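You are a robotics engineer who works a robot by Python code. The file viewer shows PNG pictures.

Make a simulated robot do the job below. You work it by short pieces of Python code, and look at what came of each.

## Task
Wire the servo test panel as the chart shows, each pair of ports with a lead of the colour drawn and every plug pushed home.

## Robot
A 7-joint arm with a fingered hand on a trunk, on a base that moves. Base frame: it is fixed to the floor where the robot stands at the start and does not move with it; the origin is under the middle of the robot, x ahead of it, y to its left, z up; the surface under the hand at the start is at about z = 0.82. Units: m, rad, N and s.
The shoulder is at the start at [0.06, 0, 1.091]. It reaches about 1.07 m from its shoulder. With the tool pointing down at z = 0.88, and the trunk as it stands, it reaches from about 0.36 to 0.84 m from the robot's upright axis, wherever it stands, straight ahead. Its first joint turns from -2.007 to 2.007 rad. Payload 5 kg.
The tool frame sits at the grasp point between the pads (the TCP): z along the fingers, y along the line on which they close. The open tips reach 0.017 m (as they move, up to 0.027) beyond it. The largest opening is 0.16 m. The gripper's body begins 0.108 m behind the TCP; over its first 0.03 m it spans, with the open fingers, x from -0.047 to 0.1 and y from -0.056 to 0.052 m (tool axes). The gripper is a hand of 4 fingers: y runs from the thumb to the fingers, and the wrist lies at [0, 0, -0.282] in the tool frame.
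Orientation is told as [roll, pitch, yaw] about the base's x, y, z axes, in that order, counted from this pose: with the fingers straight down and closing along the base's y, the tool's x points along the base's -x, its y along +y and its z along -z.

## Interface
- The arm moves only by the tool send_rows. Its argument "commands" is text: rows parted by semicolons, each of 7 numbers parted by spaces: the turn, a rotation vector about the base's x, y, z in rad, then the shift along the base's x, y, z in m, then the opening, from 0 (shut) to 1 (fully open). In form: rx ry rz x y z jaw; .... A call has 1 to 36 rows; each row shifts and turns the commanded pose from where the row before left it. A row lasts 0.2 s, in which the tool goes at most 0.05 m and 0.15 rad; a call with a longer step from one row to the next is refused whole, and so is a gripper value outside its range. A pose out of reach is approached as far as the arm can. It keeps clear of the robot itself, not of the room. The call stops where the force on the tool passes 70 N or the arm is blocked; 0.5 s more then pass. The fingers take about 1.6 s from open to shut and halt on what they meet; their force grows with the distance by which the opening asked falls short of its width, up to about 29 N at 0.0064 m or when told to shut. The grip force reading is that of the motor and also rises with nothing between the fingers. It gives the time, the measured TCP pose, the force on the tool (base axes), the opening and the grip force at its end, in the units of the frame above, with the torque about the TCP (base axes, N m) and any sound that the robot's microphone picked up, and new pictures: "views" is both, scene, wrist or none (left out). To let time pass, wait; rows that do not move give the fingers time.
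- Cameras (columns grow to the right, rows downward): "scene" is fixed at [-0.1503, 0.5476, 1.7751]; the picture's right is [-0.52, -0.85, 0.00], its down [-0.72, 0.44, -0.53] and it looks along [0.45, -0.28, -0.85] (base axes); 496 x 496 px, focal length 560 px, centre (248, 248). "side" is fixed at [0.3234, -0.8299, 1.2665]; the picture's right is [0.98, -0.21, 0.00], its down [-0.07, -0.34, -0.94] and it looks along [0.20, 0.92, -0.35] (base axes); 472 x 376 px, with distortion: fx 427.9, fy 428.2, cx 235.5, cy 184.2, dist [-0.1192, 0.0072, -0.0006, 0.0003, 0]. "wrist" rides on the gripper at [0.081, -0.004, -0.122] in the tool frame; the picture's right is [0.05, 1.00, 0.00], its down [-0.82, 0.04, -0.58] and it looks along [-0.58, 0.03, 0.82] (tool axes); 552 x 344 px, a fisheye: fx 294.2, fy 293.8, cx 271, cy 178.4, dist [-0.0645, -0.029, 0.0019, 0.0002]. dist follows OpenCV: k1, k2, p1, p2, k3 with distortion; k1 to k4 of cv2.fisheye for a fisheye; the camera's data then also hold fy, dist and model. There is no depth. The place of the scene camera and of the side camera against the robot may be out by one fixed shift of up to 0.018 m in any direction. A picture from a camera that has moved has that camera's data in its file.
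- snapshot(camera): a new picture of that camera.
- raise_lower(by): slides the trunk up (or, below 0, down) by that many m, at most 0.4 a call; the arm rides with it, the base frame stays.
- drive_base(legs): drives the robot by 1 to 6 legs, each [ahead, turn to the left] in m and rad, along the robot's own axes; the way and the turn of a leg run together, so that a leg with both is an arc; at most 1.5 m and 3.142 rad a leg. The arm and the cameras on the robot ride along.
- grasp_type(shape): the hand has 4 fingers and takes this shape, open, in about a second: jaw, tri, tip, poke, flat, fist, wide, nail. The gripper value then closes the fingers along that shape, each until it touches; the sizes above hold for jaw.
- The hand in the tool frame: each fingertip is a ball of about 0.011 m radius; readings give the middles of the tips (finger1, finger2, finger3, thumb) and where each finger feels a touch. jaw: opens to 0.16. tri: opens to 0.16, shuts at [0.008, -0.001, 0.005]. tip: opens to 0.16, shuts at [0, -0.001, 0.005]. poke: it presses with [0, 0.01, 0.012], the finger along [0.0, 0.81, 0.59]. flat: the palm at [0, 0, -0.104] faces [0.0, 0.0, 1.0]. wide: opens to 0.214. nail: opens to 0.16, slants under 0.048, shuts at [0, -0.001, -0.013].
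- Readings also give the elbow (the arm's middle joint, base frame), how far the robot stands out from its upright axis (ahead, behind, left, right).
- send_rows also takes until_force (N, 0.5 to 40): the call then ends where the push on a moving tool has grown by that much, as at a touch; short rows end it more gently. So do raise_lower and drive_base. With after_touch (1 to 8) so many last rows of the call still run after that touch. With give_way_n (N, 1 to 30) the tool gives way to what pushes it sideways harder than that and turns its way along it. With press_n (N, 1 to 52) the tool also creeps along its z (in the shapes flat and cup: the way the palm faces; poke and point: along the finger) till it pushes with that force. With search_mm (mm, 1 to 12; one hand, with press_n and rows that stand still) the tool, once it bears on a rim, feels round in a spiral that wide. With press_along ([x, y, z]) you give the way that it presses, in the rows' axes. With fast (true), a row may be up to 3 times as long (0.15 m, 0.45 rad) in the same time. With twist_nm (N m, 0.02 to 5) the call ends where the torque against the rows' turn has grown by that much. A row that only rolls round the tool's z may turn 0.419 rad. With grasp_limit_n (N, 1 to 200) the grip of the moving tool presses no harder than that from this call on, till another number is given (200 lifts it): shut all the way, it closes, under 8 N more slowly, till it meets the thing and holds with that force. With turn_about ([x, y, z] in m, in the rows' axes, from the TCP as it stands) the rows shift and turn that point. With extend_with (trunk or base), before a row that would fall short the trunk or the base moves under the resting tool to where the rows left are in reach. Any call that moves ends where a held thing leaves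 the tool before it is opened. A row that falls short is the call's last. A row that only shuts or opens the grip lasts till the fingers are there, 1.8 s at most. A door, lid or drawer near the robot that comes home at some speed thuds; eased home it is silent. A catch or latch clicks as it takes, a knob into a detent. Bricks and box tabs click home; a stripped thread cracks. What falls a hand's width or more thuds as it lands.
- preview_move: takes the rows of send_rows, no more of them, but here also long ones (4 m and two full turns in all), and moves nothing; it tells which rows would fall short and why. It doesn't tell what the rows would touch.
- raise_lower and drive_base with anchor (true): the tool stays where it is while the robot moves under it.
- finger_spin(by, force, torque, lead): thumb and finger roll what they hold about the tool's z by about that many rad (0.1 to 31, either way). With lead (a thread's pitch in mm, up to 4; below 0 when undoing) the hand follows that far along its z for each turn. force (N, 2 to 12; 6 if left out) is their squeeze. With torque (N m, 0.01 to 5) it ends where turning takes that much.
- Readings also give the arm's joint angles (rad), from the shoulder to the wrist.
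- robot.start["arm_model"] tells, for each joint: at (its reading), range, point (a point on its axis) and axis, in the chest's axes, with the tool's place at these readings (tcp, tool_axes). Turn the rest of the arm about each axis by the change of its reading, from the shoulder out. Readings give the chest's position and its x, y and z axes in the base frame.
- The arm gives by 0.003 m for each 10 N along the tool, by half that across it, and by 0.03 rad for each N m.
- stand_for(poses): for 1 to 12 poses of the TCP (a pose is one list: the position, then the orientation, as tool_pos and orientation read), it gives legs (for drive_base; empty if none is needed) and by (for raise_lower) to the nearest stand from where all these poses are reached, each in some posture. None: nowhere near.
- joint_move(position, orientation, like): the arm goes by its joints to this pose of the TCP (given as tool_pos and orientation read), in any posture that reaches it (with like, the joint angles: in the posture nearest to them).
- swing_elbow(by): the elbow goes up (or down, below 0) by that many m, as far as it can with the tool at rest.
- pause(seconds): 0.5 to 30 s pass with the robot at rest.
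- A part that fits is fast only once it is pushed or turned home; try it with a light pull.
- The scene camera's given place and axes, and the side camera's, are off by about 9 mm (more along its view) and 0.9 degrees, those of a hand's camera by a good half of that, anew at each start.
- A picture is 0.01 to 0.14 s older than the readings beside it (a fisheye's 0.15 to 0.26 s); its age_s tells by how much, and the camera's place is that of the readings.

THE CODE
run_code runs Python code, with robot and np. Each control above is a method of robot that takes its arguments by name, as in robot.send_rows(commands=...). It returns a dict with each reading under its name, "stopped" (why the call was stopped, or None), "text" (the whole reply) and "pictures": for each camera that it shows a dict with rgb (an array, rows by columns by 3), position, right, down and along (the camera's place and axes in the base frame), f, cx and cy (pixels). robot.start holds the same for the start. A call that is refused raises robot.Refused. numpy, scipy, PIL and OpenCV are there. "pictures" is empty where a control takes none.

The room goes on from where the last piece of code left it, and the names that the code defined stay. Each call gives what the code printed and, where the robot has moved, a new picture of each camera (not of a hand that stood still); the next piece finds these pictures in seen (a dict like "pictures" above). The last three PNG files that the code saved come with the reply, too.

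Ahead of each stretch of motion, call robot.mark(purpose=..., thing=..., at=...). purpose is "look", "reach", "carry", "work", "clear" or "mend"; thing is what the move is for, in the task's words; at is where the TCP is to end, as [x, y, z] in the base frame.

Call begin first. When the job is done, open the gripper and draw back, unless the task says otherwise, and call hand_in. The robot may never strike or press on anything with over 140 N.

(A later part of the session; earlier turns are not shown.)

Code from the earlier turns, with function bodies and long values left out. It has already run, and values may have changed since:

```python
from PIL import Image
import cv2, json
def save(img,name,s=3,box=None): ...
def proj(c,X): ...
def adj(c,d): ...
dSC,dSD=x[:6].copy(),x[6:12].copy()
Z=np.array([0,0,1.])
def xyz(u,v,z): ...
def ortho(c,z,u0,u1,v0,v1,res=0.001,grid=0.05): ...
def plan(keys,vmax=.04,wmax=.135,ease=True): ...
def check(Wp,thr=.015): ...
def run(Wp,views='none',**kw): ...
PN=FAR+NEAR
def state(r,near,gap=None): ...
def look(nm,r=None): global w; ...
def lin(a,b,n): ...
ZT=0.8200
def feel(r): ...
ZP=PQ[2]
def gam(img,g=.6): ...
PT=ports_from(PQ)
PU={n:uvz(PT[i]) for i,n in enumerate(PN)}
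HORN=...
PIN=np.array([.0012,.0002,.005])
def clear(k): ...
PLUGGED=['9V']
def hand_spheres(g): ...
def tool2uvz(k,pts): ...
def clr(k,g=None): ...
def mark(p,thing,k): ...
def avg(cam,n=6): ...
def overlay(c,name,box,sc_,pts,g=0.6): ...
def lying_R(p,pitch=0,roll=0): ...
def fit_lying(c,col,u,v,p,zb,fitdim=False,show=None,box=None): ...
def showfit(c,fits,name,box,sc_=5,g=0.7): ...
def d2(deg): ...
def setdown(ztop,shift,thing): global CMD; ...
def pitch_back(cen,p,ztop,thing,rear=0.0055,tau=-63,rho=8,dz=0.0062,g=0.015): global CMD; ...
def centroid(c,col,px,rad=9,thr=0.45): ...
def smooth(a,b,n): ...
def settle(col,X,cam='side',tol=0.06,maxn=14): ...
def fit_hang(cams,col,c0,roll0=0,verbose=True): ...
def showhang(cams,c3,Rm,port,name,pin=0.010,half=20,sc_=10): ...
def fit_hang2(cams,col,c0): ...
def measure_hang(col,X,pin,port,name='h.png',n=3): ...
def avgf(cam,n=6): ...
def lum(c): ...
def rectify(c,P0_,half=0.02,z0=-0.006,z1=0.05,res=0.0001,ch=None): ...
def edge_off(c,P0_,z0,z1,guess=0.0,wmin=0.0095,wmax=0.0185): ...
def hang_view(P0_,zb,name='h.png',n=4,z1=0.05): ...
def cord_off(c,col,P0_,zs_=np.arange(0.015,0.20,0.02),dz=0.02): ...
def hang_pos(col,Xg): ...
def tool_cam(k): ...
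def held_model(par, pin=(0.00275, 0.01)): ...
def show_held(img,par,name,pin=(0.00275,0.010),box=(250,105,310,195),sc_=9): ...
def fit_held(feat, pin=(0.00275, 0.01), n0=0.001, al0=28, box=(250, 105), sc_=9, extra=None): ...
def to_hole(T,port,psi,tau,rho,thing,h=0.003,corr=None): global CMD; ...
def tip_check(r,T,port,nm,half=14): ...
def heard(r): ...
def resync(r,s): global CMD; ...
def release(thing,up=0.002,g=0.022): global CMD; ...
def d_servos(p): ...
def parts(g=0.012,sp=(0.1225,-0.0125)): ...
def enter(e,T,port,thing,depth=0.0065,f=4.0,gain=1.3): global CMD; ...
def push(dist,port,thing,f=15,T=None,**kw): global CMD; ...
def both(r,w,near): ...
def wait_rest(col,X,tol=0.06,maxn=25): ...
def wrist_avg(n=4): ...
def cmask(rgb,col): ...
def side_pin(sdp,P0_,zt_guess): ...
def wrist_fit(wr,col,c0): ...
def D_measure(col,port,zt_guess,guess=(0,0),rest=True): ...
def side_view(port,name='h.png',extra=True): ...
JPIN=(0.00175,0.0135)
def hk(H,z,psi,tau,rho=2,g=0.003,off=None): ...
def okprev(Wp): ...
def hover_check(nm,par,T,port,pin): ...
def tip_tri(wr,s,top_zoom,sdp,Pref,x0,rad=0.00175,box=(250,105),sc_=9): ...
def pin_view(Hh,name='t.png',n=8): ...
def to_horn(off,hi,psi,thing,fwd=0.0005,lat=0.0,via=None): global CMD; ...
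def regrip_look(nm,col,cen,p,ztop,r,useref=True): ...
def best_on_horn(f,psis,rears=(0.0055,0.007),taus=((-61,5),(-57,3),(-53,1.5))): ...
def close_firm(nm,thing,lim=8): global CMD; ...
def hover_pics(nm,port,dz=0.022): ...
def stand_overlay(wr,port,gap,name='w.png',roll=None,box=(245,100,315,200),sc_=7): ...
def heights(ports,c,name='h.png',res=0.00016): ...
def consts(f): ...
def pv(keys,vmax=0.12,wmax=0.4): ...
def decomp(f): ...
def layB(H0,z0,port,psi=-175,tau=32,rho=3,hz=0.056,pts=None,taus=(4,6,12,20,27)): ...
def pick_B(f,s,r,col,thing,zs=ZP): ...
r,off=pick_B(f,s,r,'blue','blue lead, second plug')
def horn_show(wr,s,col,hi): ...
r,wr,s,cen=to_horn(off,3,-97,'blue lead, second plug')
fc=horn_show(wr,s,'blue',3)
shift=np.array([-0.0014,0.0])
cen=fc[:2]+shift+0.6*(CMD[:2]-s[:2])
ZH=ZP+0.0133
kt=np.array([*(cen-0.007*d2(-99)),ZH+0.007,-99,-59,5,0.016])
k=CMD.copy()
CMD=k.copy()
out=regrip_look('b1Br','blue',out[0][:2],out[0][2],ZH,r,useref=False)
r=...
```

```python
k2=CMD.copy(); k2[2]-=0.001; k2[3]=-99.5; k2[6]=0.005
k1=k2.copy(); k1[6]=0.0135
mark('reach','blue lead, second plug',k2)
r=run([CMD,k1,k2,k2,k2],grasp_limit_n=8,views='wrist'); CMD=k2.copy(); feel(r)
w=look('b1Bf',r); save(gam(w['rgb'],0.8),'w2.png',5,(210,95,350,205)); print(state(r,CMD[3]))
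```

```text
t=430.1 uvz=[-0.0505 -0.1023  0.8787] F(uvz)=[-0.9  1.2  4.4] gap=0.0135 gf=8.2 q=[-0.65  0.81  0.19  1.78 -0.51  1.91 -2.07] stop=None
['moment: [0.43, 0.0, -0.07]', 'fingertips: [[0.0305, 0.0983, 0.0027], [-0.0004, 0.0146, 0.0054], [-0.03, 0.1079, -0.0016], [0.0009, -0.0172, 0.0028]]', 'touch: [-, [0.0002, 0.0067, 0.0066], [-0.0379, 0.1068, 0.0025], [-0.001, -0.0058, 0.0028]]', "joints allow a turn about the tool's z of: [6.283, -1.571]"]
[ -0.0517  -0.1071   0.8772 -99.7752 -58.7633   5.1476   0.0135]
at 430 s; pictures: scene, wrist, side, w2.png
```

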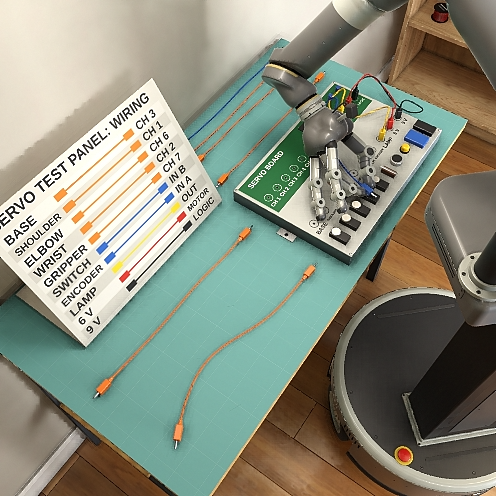

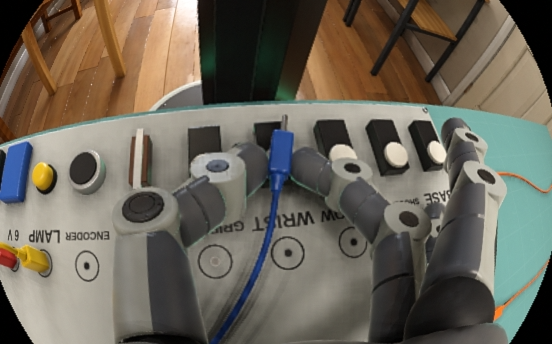

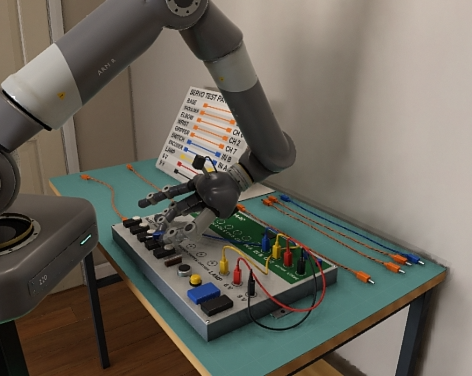

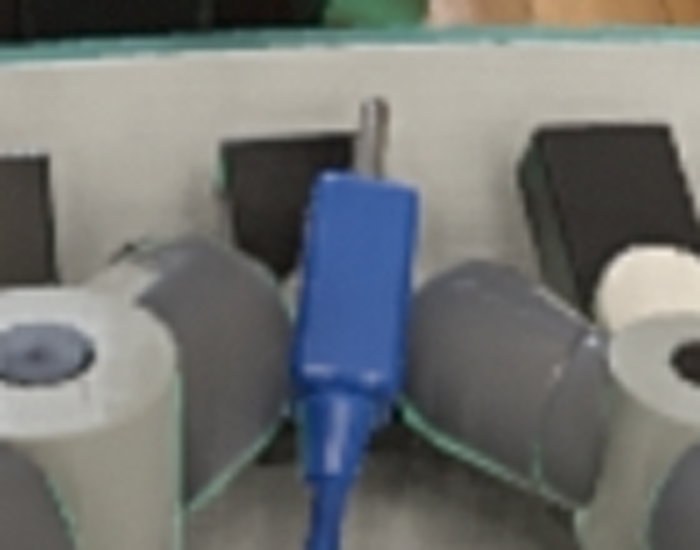

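```python
def carryB(port,psi=-166,tau=32,rho=2,hz=0.06,mid=None):
    g=CMD[6]; pu=PU[port]
    k1=CMD.copy(); k1[2]+=0.022; k1[:2]-=0.004*d2(CMD[3])
    mid=mid or [(-0.01,-0.075,0.12,-118,-32),(0.08,-0.04,0.20,-145,0),(0.105,-0.035,0.16,-160,20)]
    ks=[CMD.copy(),k1]+[np.array([a,b,ZP+c,d,e,3,g]) for a,b,c,d,e in mid]
    kh=np.array([pu[0],pu[1],ZP+hz,psi,tau,rho,g])
    km=kh.copy(); km[2]+=0.028; km[:2]+=0.3*(ks[-1][:2]-kh[:2]); km[4]-=2
    return ks+[km,kh]
ks=carryB('SWITCH')
Wp=plan(ks,vmax=0.026,wmax=0.12)
check(Wp); ok=okprev(Wp); print(ok)
if ok:
    mark('carry','blue plug to SWITCH',ks[-1])
    r=run(list(Wp)+[ks[-1]],views='wrist'); CMD=ks[-1].copy(); feel(r)
    w,wr,s,sdp=hover_pics('b1Bh','SWITCH')
```

```text
rows 23 tight: {'fing/panel': (9, 0), 'fing/servos': (0, 0), 'thumb/panel': (6, 0), 'thumb/servos': (-1, 0), 'f2d/servos': (11, 0), 'thd/panel': (15, 0), 'thd/servos': (6, 0), 'sp3/panel': (-9, 0), 'sp3/servos': (14, 0), 'sp3d/panel': (3, 0)}
every row is in reach
True
t=435.1 uvz=[ 0.0282 -0.0612  0.9217] F(uvz)=[ 0.   0.3 -0.1] gap=0.0127 gf=7.9 q=[-0.7   0.14  0.48  2.45 -1.15  0.99  0.58] stop=None
['moment: [0.0, 0.01, 0.0]', 'fingertips: [[0.0296, 0.0942, 0.0036], [-0.0001, 0.0145, 0.0049], [-0.03, 0.0991, 0.0025], [0.0, -0.0153, 0.0031]]', 'touch: [-, [0.0012, 0.0062, 0.0053], -, [-0.0012, -0.0058, 0.0034]]', "joints allow a turn about the tool's z of: [2.443, -3.491]"]
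rings ['CH4', 'CH5', 'CH6', 'CH7', 'INA', 'GRIPPER', 'SWITCH', 'ENCODER'] d [ 1.5 -1.1  1.8 -2.  -1.4 -2.1] rms 0.10
[   0.0308   -0.0593    0.9199 -166.4459   31.8864    2.0535    0.005 ] [   0.0297   -0.0604    0.9168 -166.3253   31.8207    1.9964    0.0127]
side axis [0.49 0.87] centre col 740 12.5 px/mm; z=0 at row 735
at 435 s; pictures: scene, wrist, side, w.png
```

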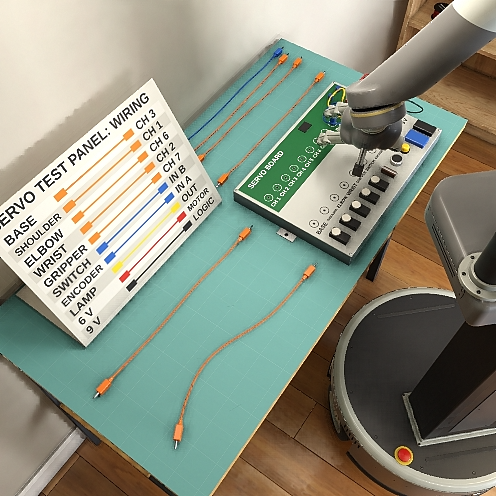

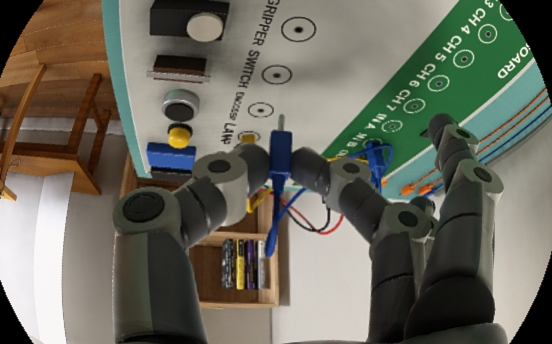

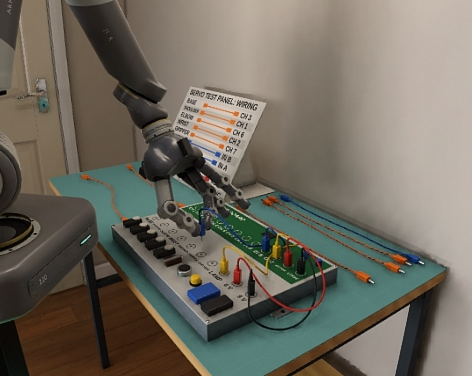

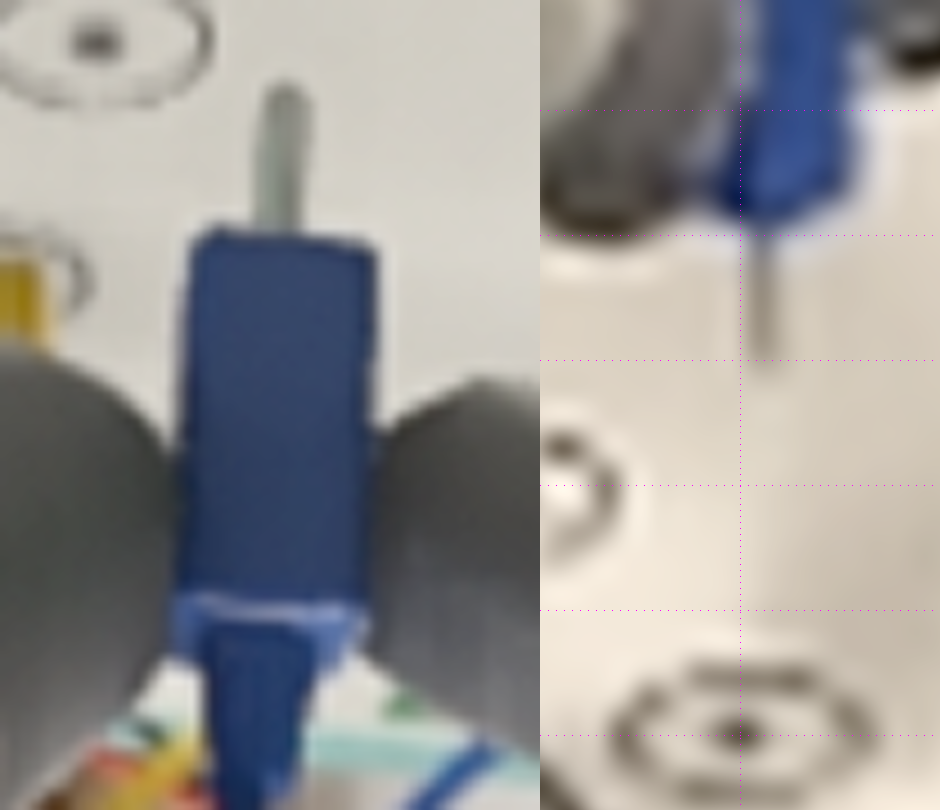

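```python
Hh=PT[PN.index('SWITCH')]
par,T1=fit_held(dict(tip=(286,81),fl=(196,231),fr=(376,245),rl=(179,594),rr=(366,610)),pin=JPIN,n0=0.001,al0=30)
print(tool2uvz(s,[T1+PIN])[0]-PU['SWITCH'])
T2=tip_tri(wr,s,(286,81),sdp,Hh+Z*0.029,0.0017)
show_held(wr['rgb'],par,'t.png',pin=JPIN)
q=proj(sdp,PT[PN.index('INB')]+Z*0.02).ravel()
box=(int(q[0])-80,int(q[1])-50,int(q[0])+60,int(q[1])+60)
save(gam(np.clip(sdp['rgb'],0,255).astype(np.uint8),0.7),'p.png',6,box)
```

```text
par [ 2.7  0.7  6.  37.5  1.5  1.4] sd [0.4 0.2 0.8 0.7 0.3 1.5] tip [0.0182 0.0013 0.0262] res [ 0.8 -0.3  0.4 -0.8  0.4 -0.6 -0.7  0.8  0.2 -0.1  0.5  1.2  0.2]
[0.0005 0.0024 0.0316]
tip [ 0.028  -0.0577  0.8887] rel ref [-0.2  2.1  3.2] T [0.0185 0.0012 0.0253] len 31.4 ang 36.2
at 435 s; pictures: t.png, p.png
```

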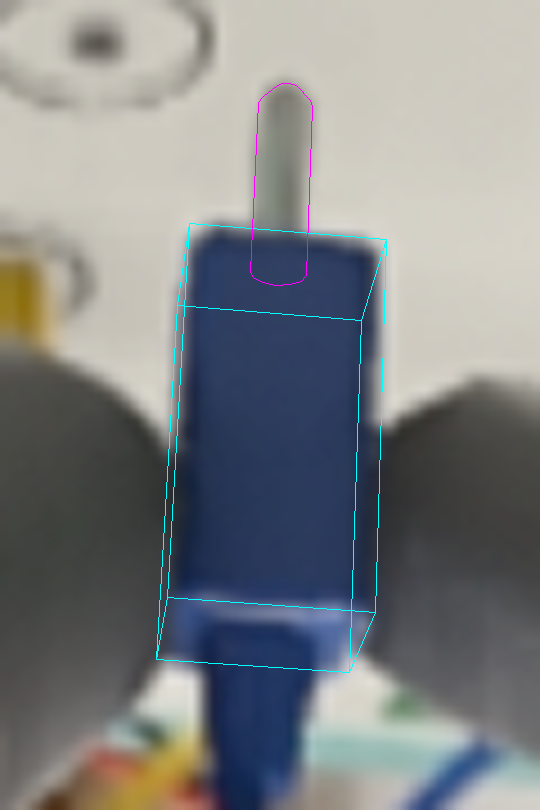

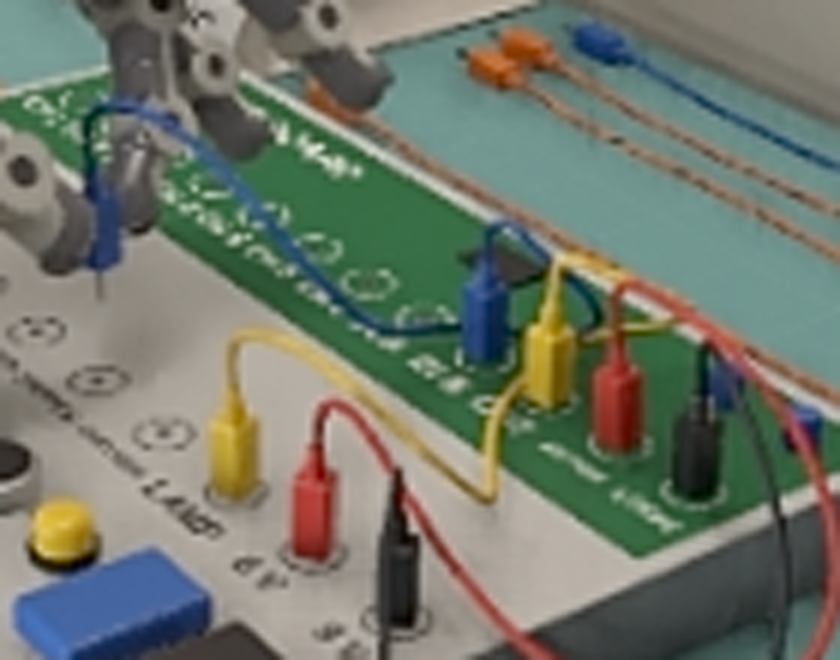

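```python
T=np.array([0.0182,0.0012,0.0261])
r=to_hole(T,'SWITCH',-166,33.5,3,'blue plug to SWITCH',corr=np.array([-0.0012,0,-0.0005]))
w,wr,s,e=tip_check(r,T,'SWITCH','b1Bt'); print(state(r,CMD[3]),CMD)
pin_view(Hh,'p.png')
```

```text
t=436.4 uvz=[ 0.0275 -0.0631  0.8961] F(uvz)=[0.4 0.5 0.3] gap=0.0127 gf=8.0 q=[-0.74  0.22  0.47  2.48 -1.27  0.97  0.76] stop=None
rings ['CH4', 'CH5', 'CH6', 'INA', 'GRIPPER', 'SWITCH', 'ENCODER'] d [-0.9 -0.7  0.5  0.6 -2.1  1.3] rms 0.31
state [   0.0295   -0.0621    0.8931 -166.2713   33.2655    3.2348    0.005 ] tip err mm [-0.3  0.4  4.9]
[   0.0291   -0.0623    0.8913 -166.2025   33.2906    3.2103    0.0127] [   0.0285   -0.0623    0.8907 -166.       33.5       3.        0.005 ]
[0.49 0.87]
[ 0.31 -0.95]
at 436 s; pictures: scene, wrist, side, t.png, p.png
```

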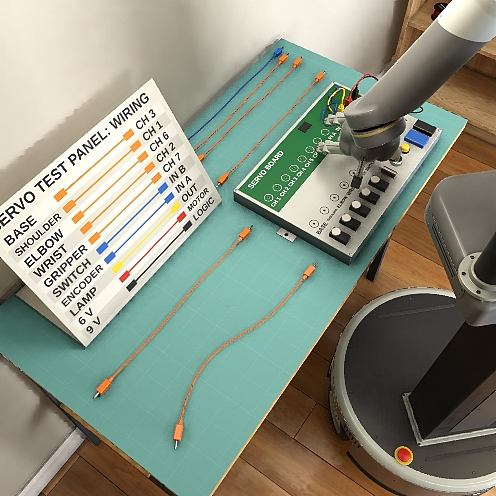

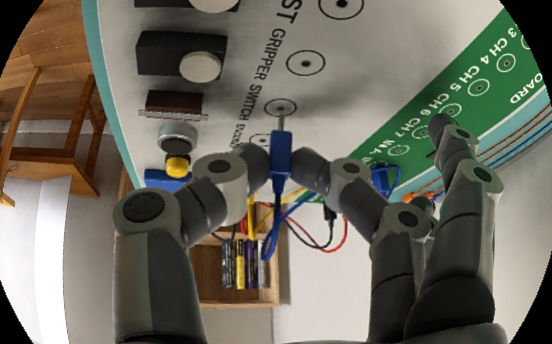

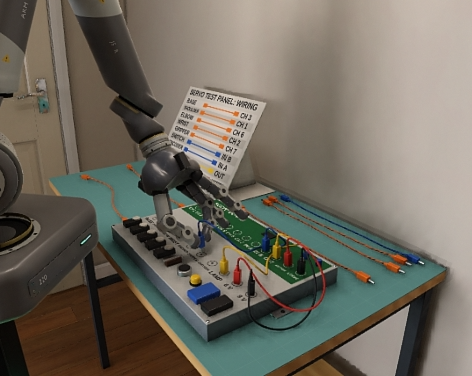

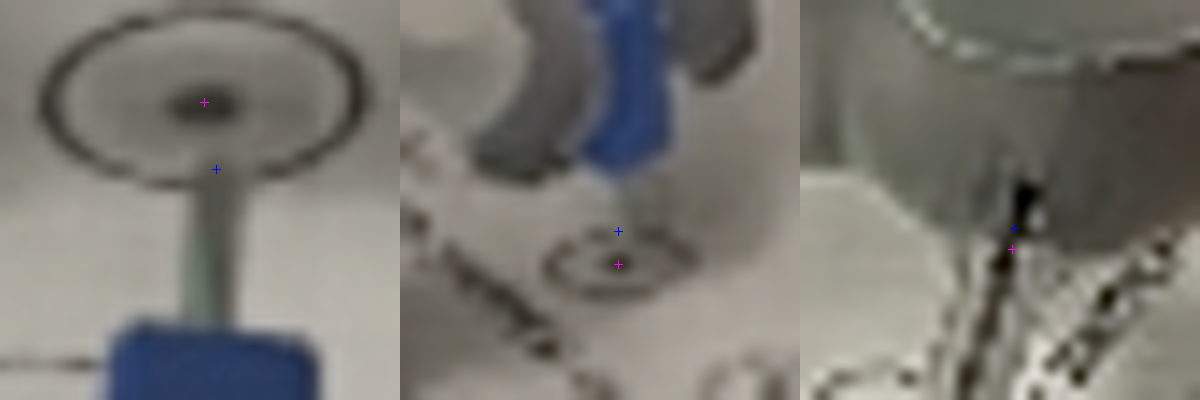

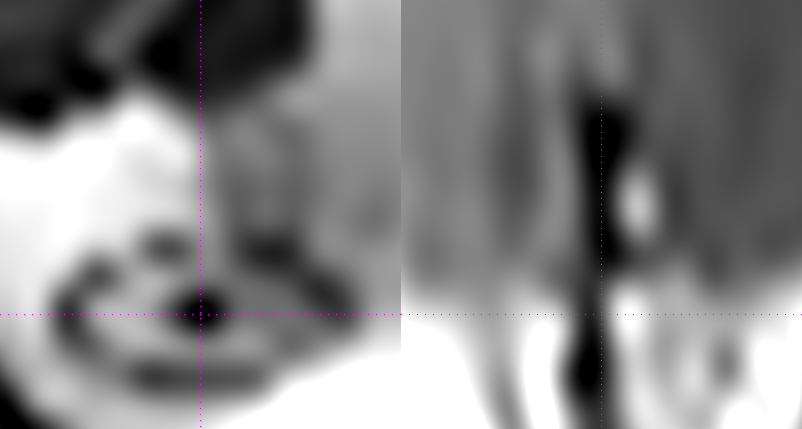

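```python
e=np.array([-0.0001,0.0004,0.0040])
r,w,wr,s,dep=enter(e,T,'SWITCH','blue plug into SWITCH',depth=0.0065,f=4.0,gain=1.2); feel(r)
overlay(wr,'w.png',(245,100,315,190),7,[Hh],0.6)
print(CMD,s,state(r,CMD[3]))
```

```text
t=438.2 uvz=[ 0.0278 -0.0637  0.8922] F(uvz)=[-0.3  0.4 -0.1] gap=0.0126 gf=8.0 q=[-0.74  0.23  0.46  2.48 -1.29  0.96  0.78] stop=stopped in row 6: the force on the tool changed by as much as was asked; the commanded pose now lies on the row's line, as far along as the tool got
rings ['CH4', 'CH5', 'INA', 'GRIPPER', 'SWITCH'] d [-0.1 -0.5  0.8 -0.3 -0.1 -0.3] rms 0.07
tip depth mm -0.5 []
['moment: [0.03, 0.0, 0.02]', 'fingertips: [[0.0296, 0.0942, 0.0036], [-0.0001, 0.0145, 0.0049], [-0.03, 0.0991, 0.0025], [0.0, -0.0153, 0.0031]]', 'touch: [-, [-0.0005, 0.0054, 0.0053], -, [-0.0015, -0.0054, 0.0027]]', "joints allow a turn about the tool's z of: [2.269, -3.84]"]
[   0.0286   -0.0628    0.8872 -166.       33.5       3.        0.005 ] [   0.0297   -0.0628    0.8887 -166.3456   33.2433    3.2192    0.005 ] [   0.0294   -0.0628    0.8874 -166.2025   33.2906    3.2103    0.0126]
at 438 s; pictures: scene, wrist, side, w.png
```

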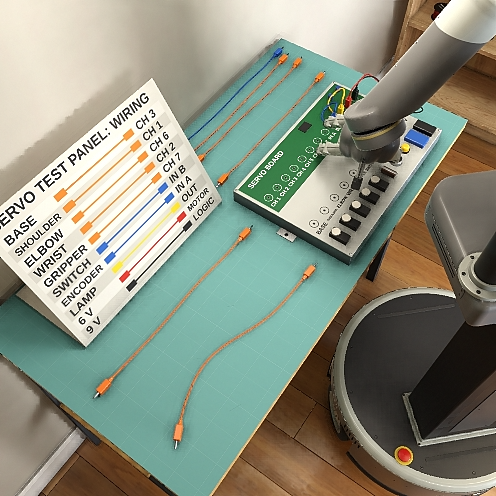

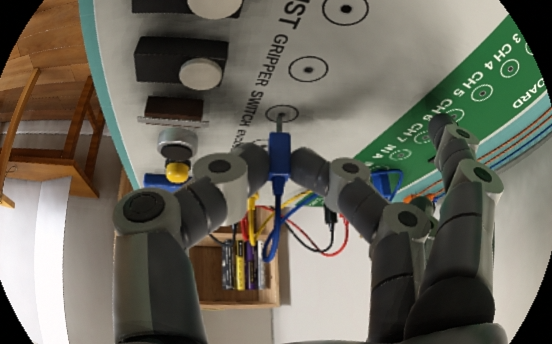

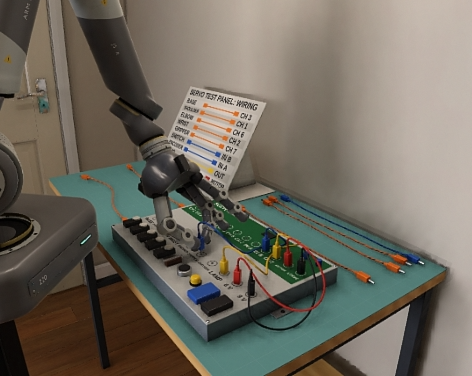

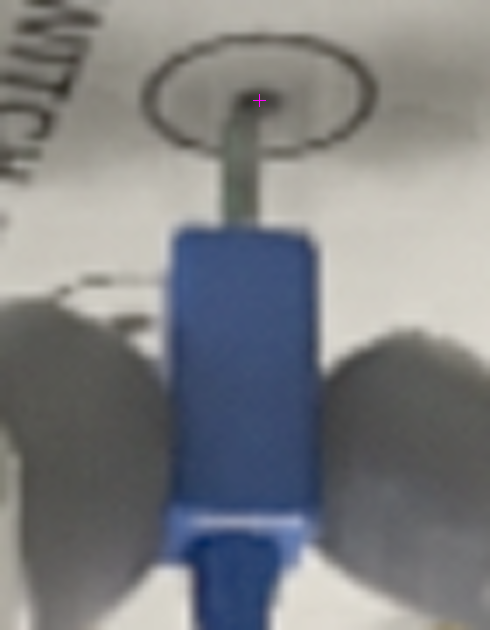

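```python
w,wr,s,sdp=hover_pics('b1Bh2','SWITCH')
pin_view(Hh,'p.png')
q=proj(wr,Hh).ravel(); print((q+0.5-np.array([250,105]))*9)
```

```text
rings ['CH4', 'CH5', 'INA', 'GRIPPER', 'SWITCH'] d [-0.1 -0.5  0.8 -0.4 -0.1 -0.3] rms 0.05
[   0.0297   -0.0628    0.8887 -166.3451   33.2435    3.2144    0.005 ] [   0.0294   -0.0628    0.8874 -166.2025   33.2906    3.2103    0.0126]
side axis [0.49 0.87] centre col 740 12.5 px/mm; z=0 at row 735
[0.49 0.87]
[ 0.31 -0.95]
[288.8417  83.9069]
at 438 s; pictures: w.png, p.png
```

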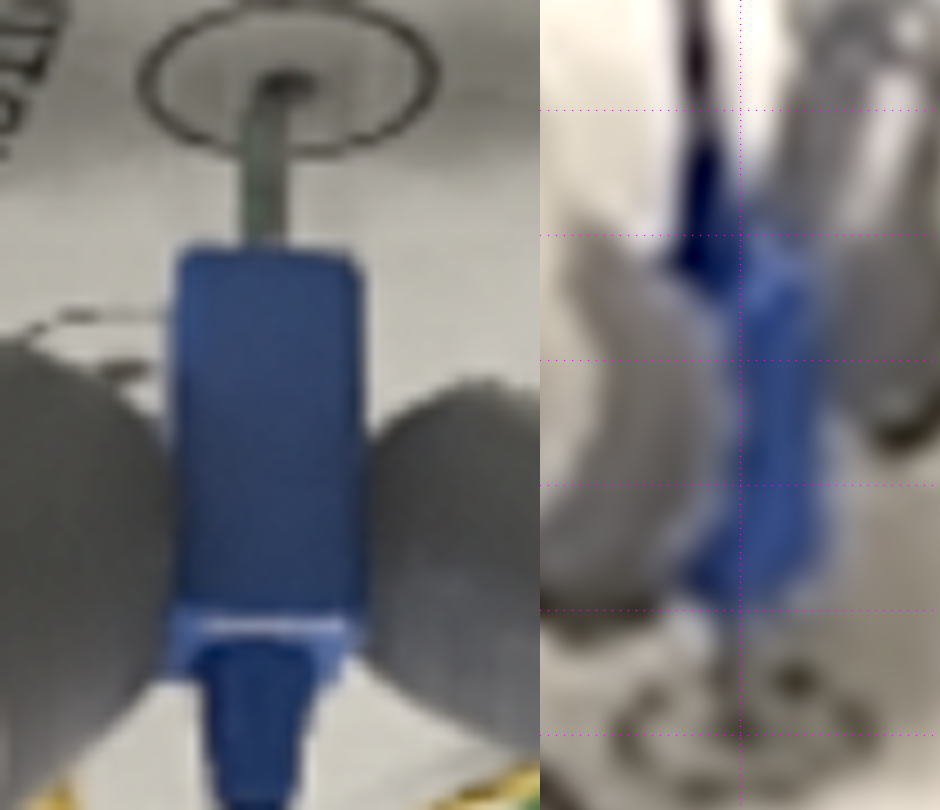

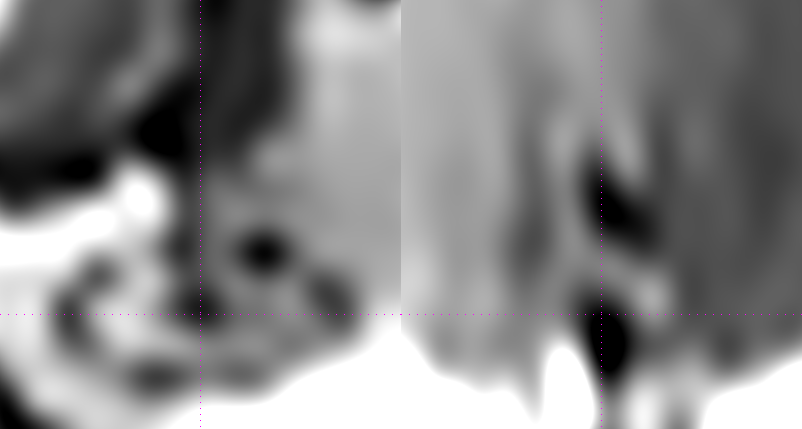

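```python
wa=wrist_avg(8)
A=np.array(wa['rgb'],float)[104:134,265:297]
A=(A-np.percentile(A,1))/(np.percentile(A,99)-np.percentile(A,1))
G=A[...,1]-A[...,0]
im1=cv2.resize(np.clip(A*255,0,255).astype(np.uint8),None,fx=18,fy=18,interpolation=cv2.INTER_CUBIC)
G=(G-G.min())/(G.max()-G.min())
im2=cv2.resize(np.clip(np.dstack([G]*3)*255,0,255).astype(np.uint8),None,fx=18,fy=18,interpolation=cv2.INTER_CUBIC)
Image.fromarray(np.hstack([im1,im2])).save('p.png')
par,T1=fit_held(dict(tip=(268,92),fl=(182,249),fr=(360,257),rl=(176,610),rr=(362,617)),pin=JPIN,n0=0.001,al0=35)
print(tool2uvz(s,[T1+PIN])[0]-PU['SWITCH'])
show_held(wr['rgb'],par,'t.png',pin=JPIN)
```

```text
par [ 1.7  0.3  6.  37.2 -0.3  0.1] sd [0.4 0.2 0.8 0.7 0.3 1.5] tip [0.0172 0.0002 0.0263] res [ 1.5 -0.3  0.1 -1.4  0.6 -1.6 -0.7  0.8  0.4  0.6  1.2  0.4  0. ]
[ 0.0011 -0.0012  0.0009]
at 438 s; pictures: p.png, t.png
```

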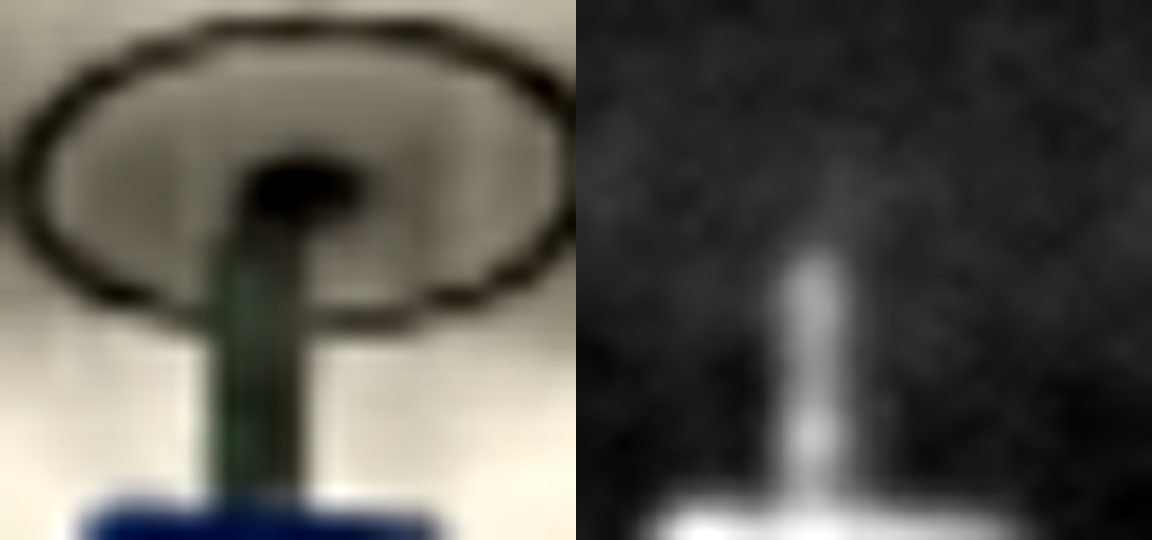

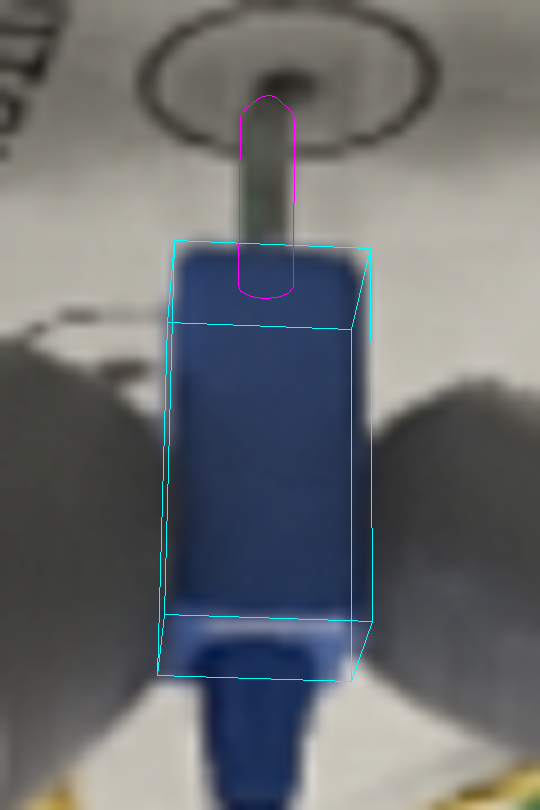

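```python
T=T1.copy()
k1=CMD.copy(); k1[2]+=0.0032
k2=k1.copy(); k2[:2]-=1.15*np.array([0.0012,-0.0011])
mark('mend','blue plug into SWITCH',k2)
r=run([CMD,k1,k2,k2],views='wrist'); CMD=k2.copy()
w,wr,s,e=tip_check(r,T,'SWITCH','b1Bt'); print(state(r,CMD[3]),CMD)
pin_view(Hh,'p.png')
```

```text
t=439.0 uvz=[ 0.027  -0.0622  0.8949] F(uvz)=[-0.  -0.5 -0.4] gap=0.0126 gf=8.0 q=[-0.74  0.22  0.47  2.47 -1.28  0.97  0.77] stop=None
rings ['CH4', 'CH5', 'CH6', 'CH7', 'INA', 'GRIPPER', 'SWITCH', 'ENCODER'] d [-0.8 -0.4  1.1  0.4 -1.4 -0.6] rms 0.24
state [   0.0292   -0.0617    0.8917 -166.2647   33.2503    3.1875    0.005 ] tip err mm [ 0.6 -0.1  3.9]
[   0.0286   -0.0613    0.8901 -166.2025   33.2906    3.2103    0.0126] [   0.0272   -0.0616    0.8904 -166.       33.5       3.        0.005 ]
[0.49 0.87]
[ 0.31 -0.95]
at 439 s; pictures: scene, wrist, side, t.png, p.png
```

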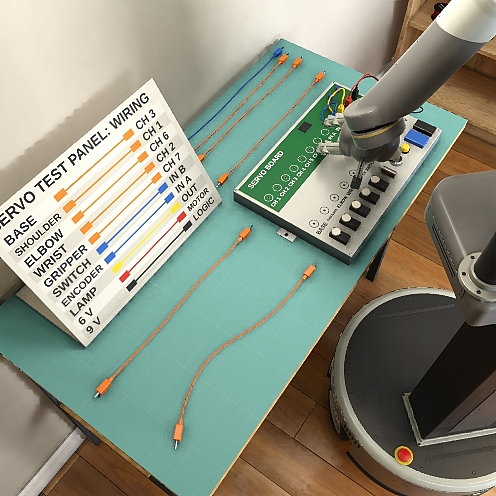

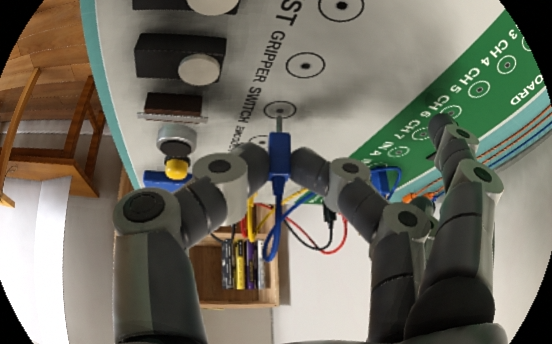

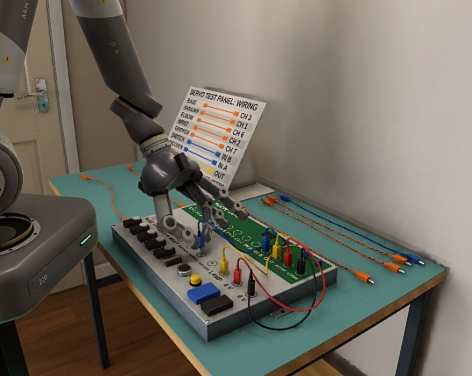

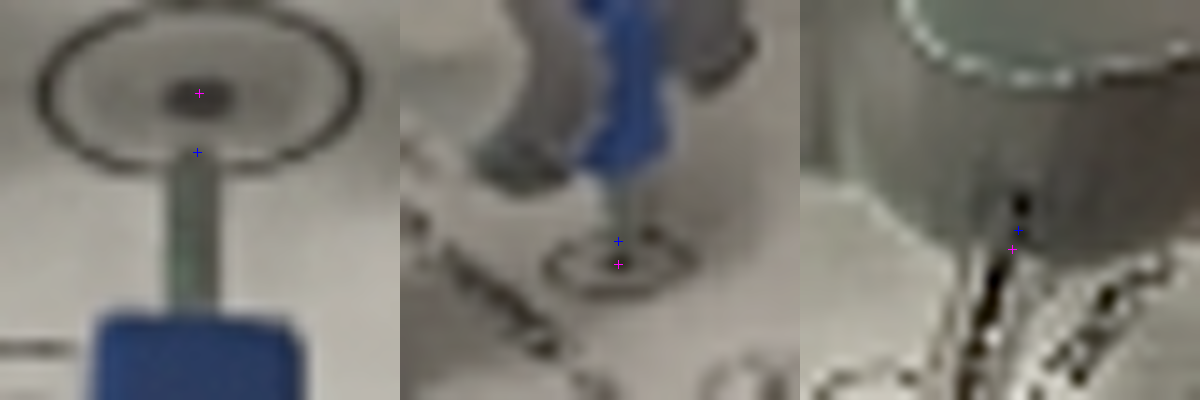

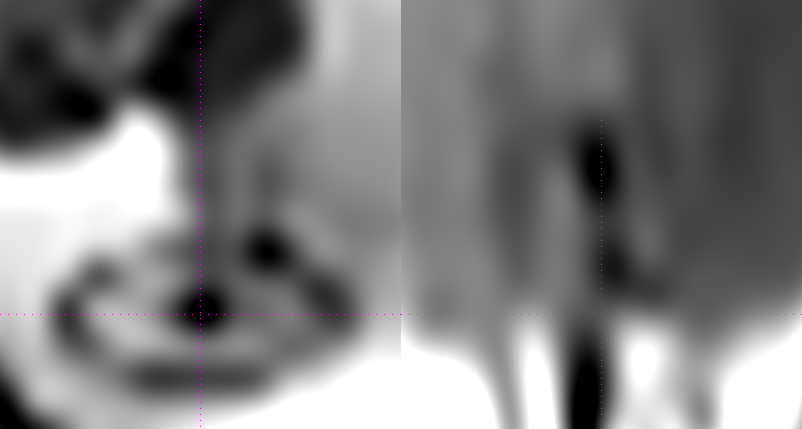

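```python
e=np.array([0.0009,0.0,0.0035])
r,w,wr,s,dep=enter(e,T,'SWITCH','blue plug into SWITCH',depth=0.0065,f=4.0,gain=1.2); feel(r)
overlay(wr,'w.png',(245,100,315,190),7,[Hh],0.6)
print(CMD,s,state(r,CMD[3]))
```

```text
t=440.9 uvz=[ 0.0245 -0.0634  0.8856] F(uvz)=[ 0.2 -0.6  2.8] gap=0.0126 gf=8.2 q=[-0.75  0.25  0.46  2.48 -1.31  0.96  0.81] stop=None
rings ['CH4', 'CH5', 'CH7', 'INA', 'GRIPPER', 'SWITCH'] d [-0.9  0.5  1.8  0.2 -0.4 -1.4] rms 0.07
tip depth mm 4.3 []
['moment: [-0.02, -0.02, -0.02]', 'fingertips: [[0.0296, 0.0942, 0.0036], [-0.0001, 0.0145, 0.0049], [-0.03, 0.0991, 0.0025], [0.0, -0.0153, 0.0031]]', 'touch: [-, [-0.0002, 0.006, 0.0053], -, [0.0001, -0.0063, 0.0037]]', "joints allow a turn about the tool's z of: [2.094, -3.84]"]
[   0.0261   -0.0616    0.8804 -166.       33.5       3.        0.005 ] [   0.0274   -0.0613    0.8836 -166.3177   33.2512    3.157     0.005 ] [   0.0261   -0.0625    0.8808 -166.2025   33.2906    3.2103    0.0126]
at 441 s; pictures: scene, wrist, side, w.png
```

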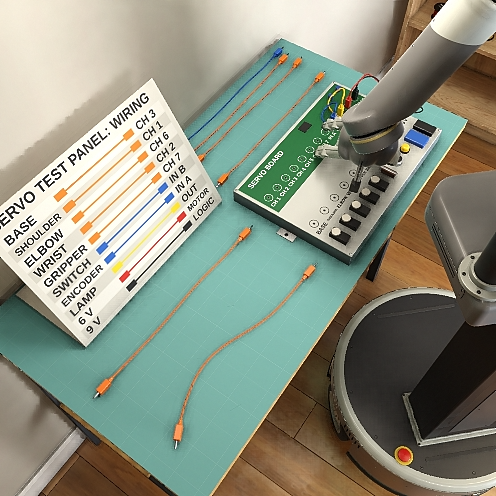

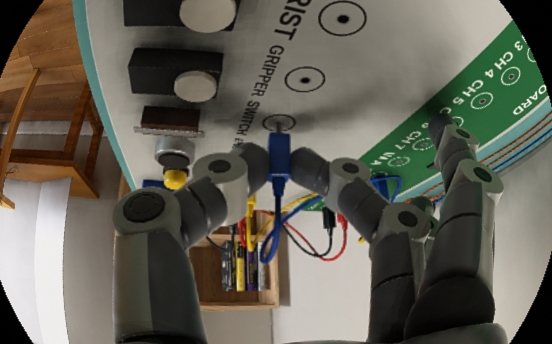

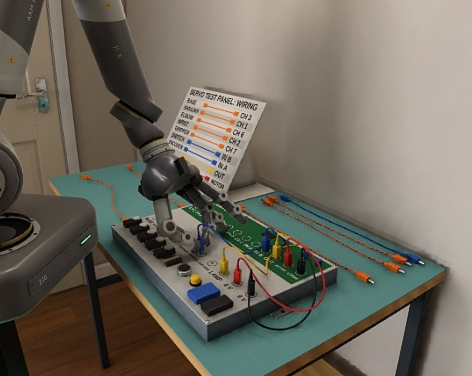

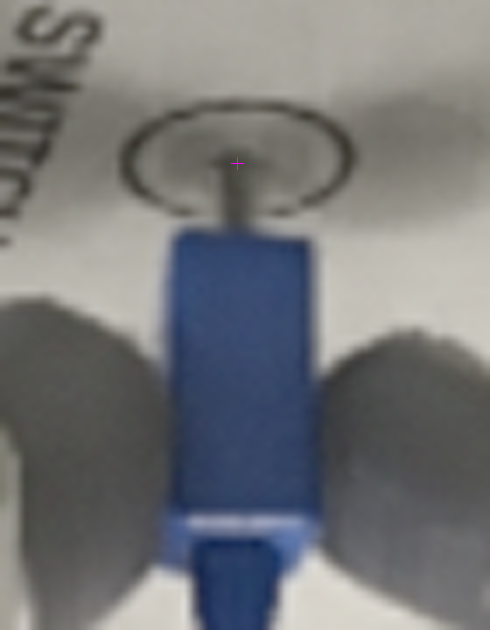

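```python
def pitch_push(port,thing,T,tau=18,dist=0.014,psi=None,rho=None,f=15):
    global CMD
    k=CMD.copy(); k[4]=tau
    if psi is not None: k[3]=psi
    if rho is not None: k[5]=rho
    kk=k.copy(); kk[2]=ZP+0.0185; check([kk,kk])
    n=int(np.ceil(max(abs(k[4]-CMD[4]),abs(k[3]-CMD[3]))/4.5))
    mark('work',thing,k)
    r=run(list(lin(CMD,k,n)),views='none'); CMD=k.copy(); feel(r)
    out=push(dist,port,thing,f,None,grasp_limit_n=16)
    stand_overlay(out[2],port,0.001,'t.png')
    return out
print(np.array(lin(CMD,CMD+1,2)))
r,w,wr,s=pitch_push('SWITCH','blue plug into SWITCH',T,tau=19,dist=0.0145)
print(CMD)
```

```text
[[   0.0261   -0.0616    0.8804 -166.       33.5       3.        0.005 ]
 [   0.5261    0.4384    1.3804 -165.5      34.        3.5       0.505 ]
 [   1.0261    0.9384    1.8804 -165.       34.5       4.        1.005 ]]
rows 1 tight: {'fing/panel': (9, 0), 'thumb/panel': (8, 0), 'thumb/ctrl': (10, 0), 'thd/ctrl': (7, 0), 'sp1/panel': (5, 0)}
t=442.2 uvz=[ 0.0273 -0.0614  0.8853] F(uvz)=[0.5 0.2 0.4] gap=0.0122 gf=8.4 q=[-0.53  0.15  0.47  2.47 -0.93  0.71  0.43] stop=None
['moment: [-0.03, -0.04, 0.04]', 'fingertips: [[0.0296, 0.0942, 0.0036], [0.0003, 0.0127, 0.0055], [-0.03, 0.0991, 0.0025], [0.0, -0.0153, 0.0031]]', 'touch: [-, [-0.0011, 0.0063, 0.005], -, [-0.0002, -0.0056, 0.003]]', "joints allow a turn about the tool's z of: [2.618, -3.491]"]
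t=445.2 uvz=[ 0.0273 -0.0621  0.8778] F(uvz)=[1.2 0.6 4.2] gap=0.0121 gf=16.3 q=[-0.55  0.18  0.46  2.48 -0.97  0.69  0.48] stop=stopped in row 11: the force on the tool changed by as much as was asked; the commanded pose now lies on the row's line, as far along as the tool got
['moment: [-0.01, -0.01, -0.01]', 'fingertips: [[0.0301, 0.0948, 0.0046], [0.0005, 0.0131, 0.0039], [-0.0299, 0.0952, 0.0046], [0.0008, -0.0142, 0.0024]]', 'touch: [-, [0.0007, 0.0055, 0.0041], -, [0.0, -0.006, 0.0027]]', "joints allow a turn about the tool's z of: [2.618, -3.665]"]
rings ['CH3', 'CH4', 'CH5', 'CH7', 'INA', 'GRIPPER'] d [-1.  -0.4  0.7  0.5 -0.4  0.2] rms 0.07
['heard: snap'] pinch h mm 16.5 cmd-act -2.6 tip depth None
[   0.0261   -0.0616    0.8704 -166.       19.        3.        0.005 ]
at 445 s; pictures: scene, wrist, side, w.png, t.png
```

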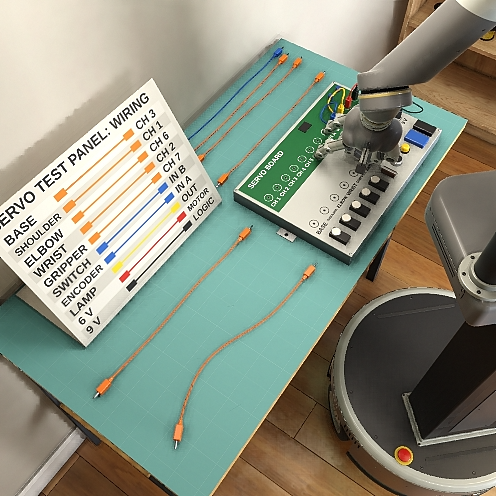

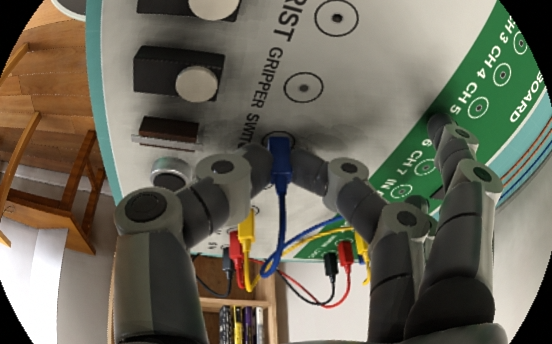

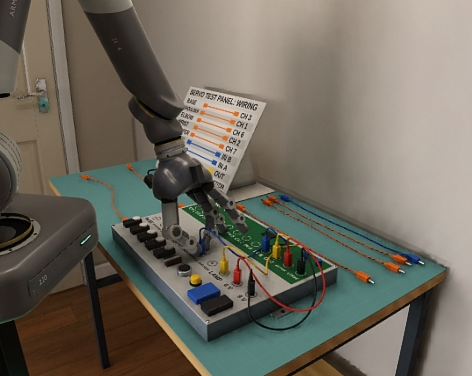

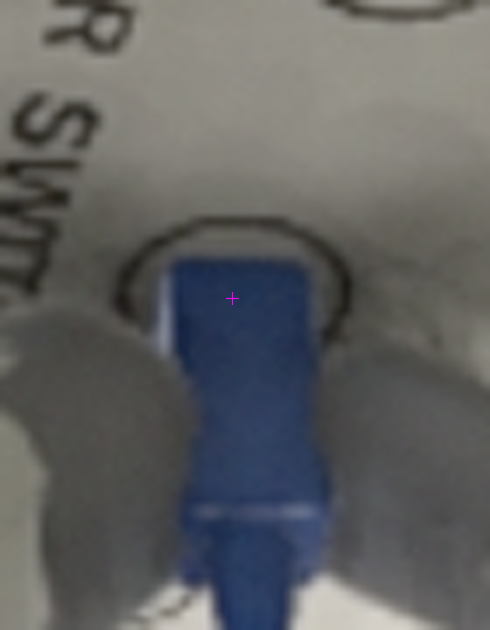

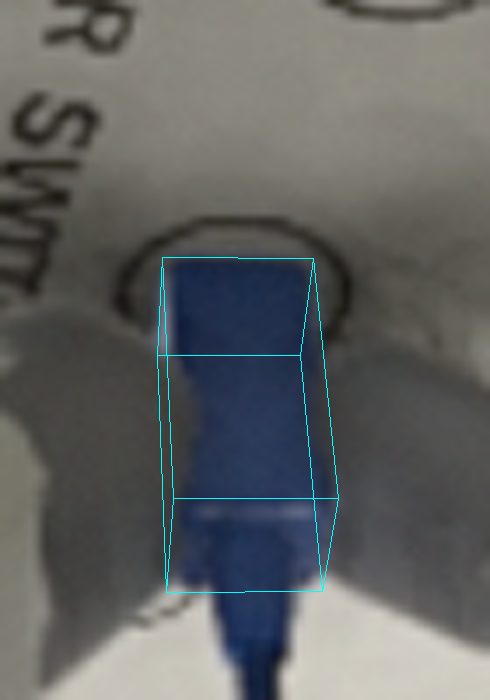

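```python
PLUGGED.append('SWITCH')
scp=adj(avg('scene',6),dSC); sdp=adj(avg('side',6),dSD)
FZ={}
for nm,col,u,v in [('o3','orange',0.2396,0.1767),('o4','orange',0.254,0.255),('o5','orange',0.2435,0.2835),('b2','blue',0.257,0.3156)]:
    a,e1=fit_lying(scp,col,u,v,0,ZT); b,e2=fit_lying(sdp,col,u,v,0,ZT)
    FZ[nm]=a; print(nm,a[:3],round(e1,2),b[:3],round(e2,2))
im=ortho(scp,ZT+0.003,-0.22,0.33,0.10,0.36,0.0006)
print(type(im))
(im if isinstance(im,Image.Image) else Image.fromarray(np.asarray(im).astype(np.uint8))).save('o.png')
```

```text
o3 [ 0.2386  0.1763 -2.0478] 0.11 [0.237  0.1773 1.3764] 0.08
o4 [0.2519 0.2525 2.0363] 0.12 [0.251  0.2544 7.5466] 0.34
o5 [ 0.2423  0.2905 -1.1239] 0.12 [0.251  0.2544 7.5467] 0.34
b2 [ 0.2562  0.316  -0.2068] 0.12 [ 0.2555  0.3176 -0.4079] 0.11
<class 'numpy.ndarray'>
at 445 s; pictures: o.png
```

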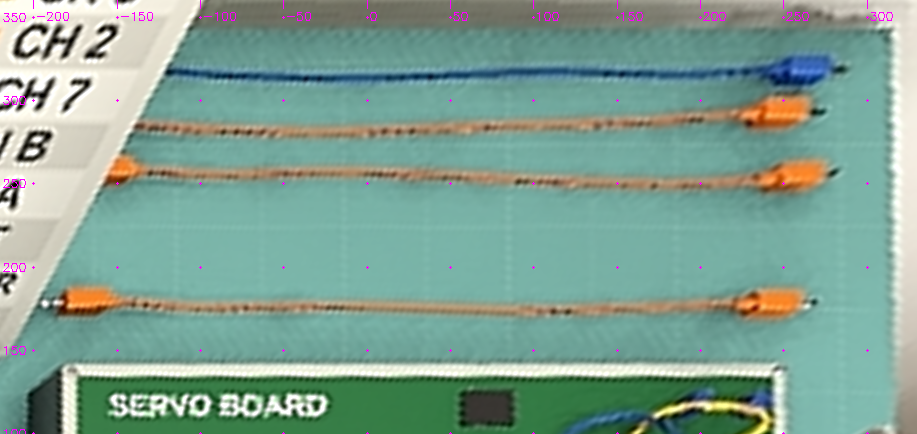

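```python
for x in hand_spheres(0.019): print(x)
def cl(k,thr=0.02):
    return {n:round(v*1000) for n,v in clear(np.array(k,float)).items() if v<thr}
for u,v,p in [(0.254,0.255,2),(0.288,0.245,2),(0.288,0.245,8),(0.288,0.24,5),(0.285,0.25,0)]:
    print((u,v,p),cl([u-0.007,v,ZT+0.018,p-360,-62,8,0.016]))
for v,p in [(0.283,0),(0.283,15),(0.286,25),(0.283,-20),(0.278,0)]:
    print((v,p),cl([0.24,v,ZT+0.0135,p-360,0,-1,0.019]))
```

```text
('fing', 0, 0.018299999999999997, 0.0047, 0.0105)
('thumb', 0, -0.0203, 0.0047, 0.0105)
('f2d', 0, 0.03712, -0.0125, 0.012)
('f2k', 0, 0.05358, -0.05, 0.013)
('thd', 0, -0.03312, -0.0185, 0.013)
('thk', 0, -0.05808, -0.05, 0.016)
('sp1', 0.03, 0.1225, -0.0125, 0.0105)
('sp1d', 0.03, 0.1054, -0.035, 0.012)
('sp1k', 0.03, 0.081, -0.0655, 0.013)
('sp1k', 0.03, 0.06, -0.09, 0.014)
('sp3', -0.03, 0.1225, -0.0125, 0.0105)
('sp3d', -0.03, 0.1054, -0.035, 0.012)
('sp3k', -0.03, 0.081, -0.0655, 0.013)
('sp3k', -0.03, 0.06, -0.09, 0.014)
('palm', 0, 0, -0.15, 0.056)
('box', -0.045, 0, -0.125, 0.015)
('cam', 0.085, -0.004, -0.123, 0.019)
('wr', 0, 0, -0.22, 0.04)
('wr', 0, 0, -0.282, 0.06)
(0.254, 0.255, 2) {'fing/table': 9, 'thumb/table': 4, 'f2d/table': 18, 'thd/table': 10, 'thk/table': 19, 'sp3/table': 5, 'sp3/panel': -4, 'sp3d/table': 12, 'sp3d/panel': 11}
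(0.288, 0.245, 2) {'fing/table': 9, 'thumb/table': 4, 'f2d/table': 18, 'thd/table': 10, 'thk/table': 19, 'sp3/table': 5, 'sp3d/table': 12, 'sp3d/panel': 9}
(0.288, 0.245, 8) {'fing/table': 9, 'thumb/table': 4, 'f2d/table': 18, 'thd/table': 10, 'thk/table': 19, 'sp3/table': 5, 'sp3d/table': 12, 'sp3d/panel': 17, 'sp3k/panel': 18}
(0.288, 0.24, 5) {'fing/table': 9, 'thumb/table': 4, 'f2d/table': 18, 'thd/table': 10, 'thk/table': 19, 'sp3/table': 5, 'sp3d/table': 12, 'sp3d/panel': 11, 'sp3k/panel': 16}
(0.285, 0.25, 0) {'fing/table': 9, 'thumb/table': 4, 'f2d/table': 18, 'thd/table': 10, 'thk/table': 19, 'sp3/table': 5, 'sp3/panel': 19, 'sp3d/table': 12, 'sp3d/panel': 10}
(0.283, 0) {'fing/table': 3, 'thumb/table': 4, 'f2d/table': 18, 'thk/wall': 6, 'sp1/table': 18, 'sp3/table': 18}
(0.283, 15) {'fing/table': 3, 'thumb/table': 4, 'f2d/table': 18, 'thk/wall': 8, 'sp1/table': 18, 'sp3/table': 18}
(0.286, 25) {'fing/table': 3, 'thumb/table': 4, 'f2d/table': 18, 'thk/wall': 9, 'sp1/table': 19, 'sp3/table': 18, 'cam/wall': 20}
(0.283, -20) {'fing/table': 3, 'thumb/table': 4, 'f2d/table': 18, 'thk/wall': 9, 'sp1/table': 18, 'sp3/table': 18}
(0.278, 0) {'fing/table': 3, 'thumb/table': 4, 'f2d/table': 18, 'thk/wall': 11, 'sp1/table': 18, 'sp3/table': 18, 'sp3/panel': 20}
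at 445 s; pictures: none, as the robot has not moved
```

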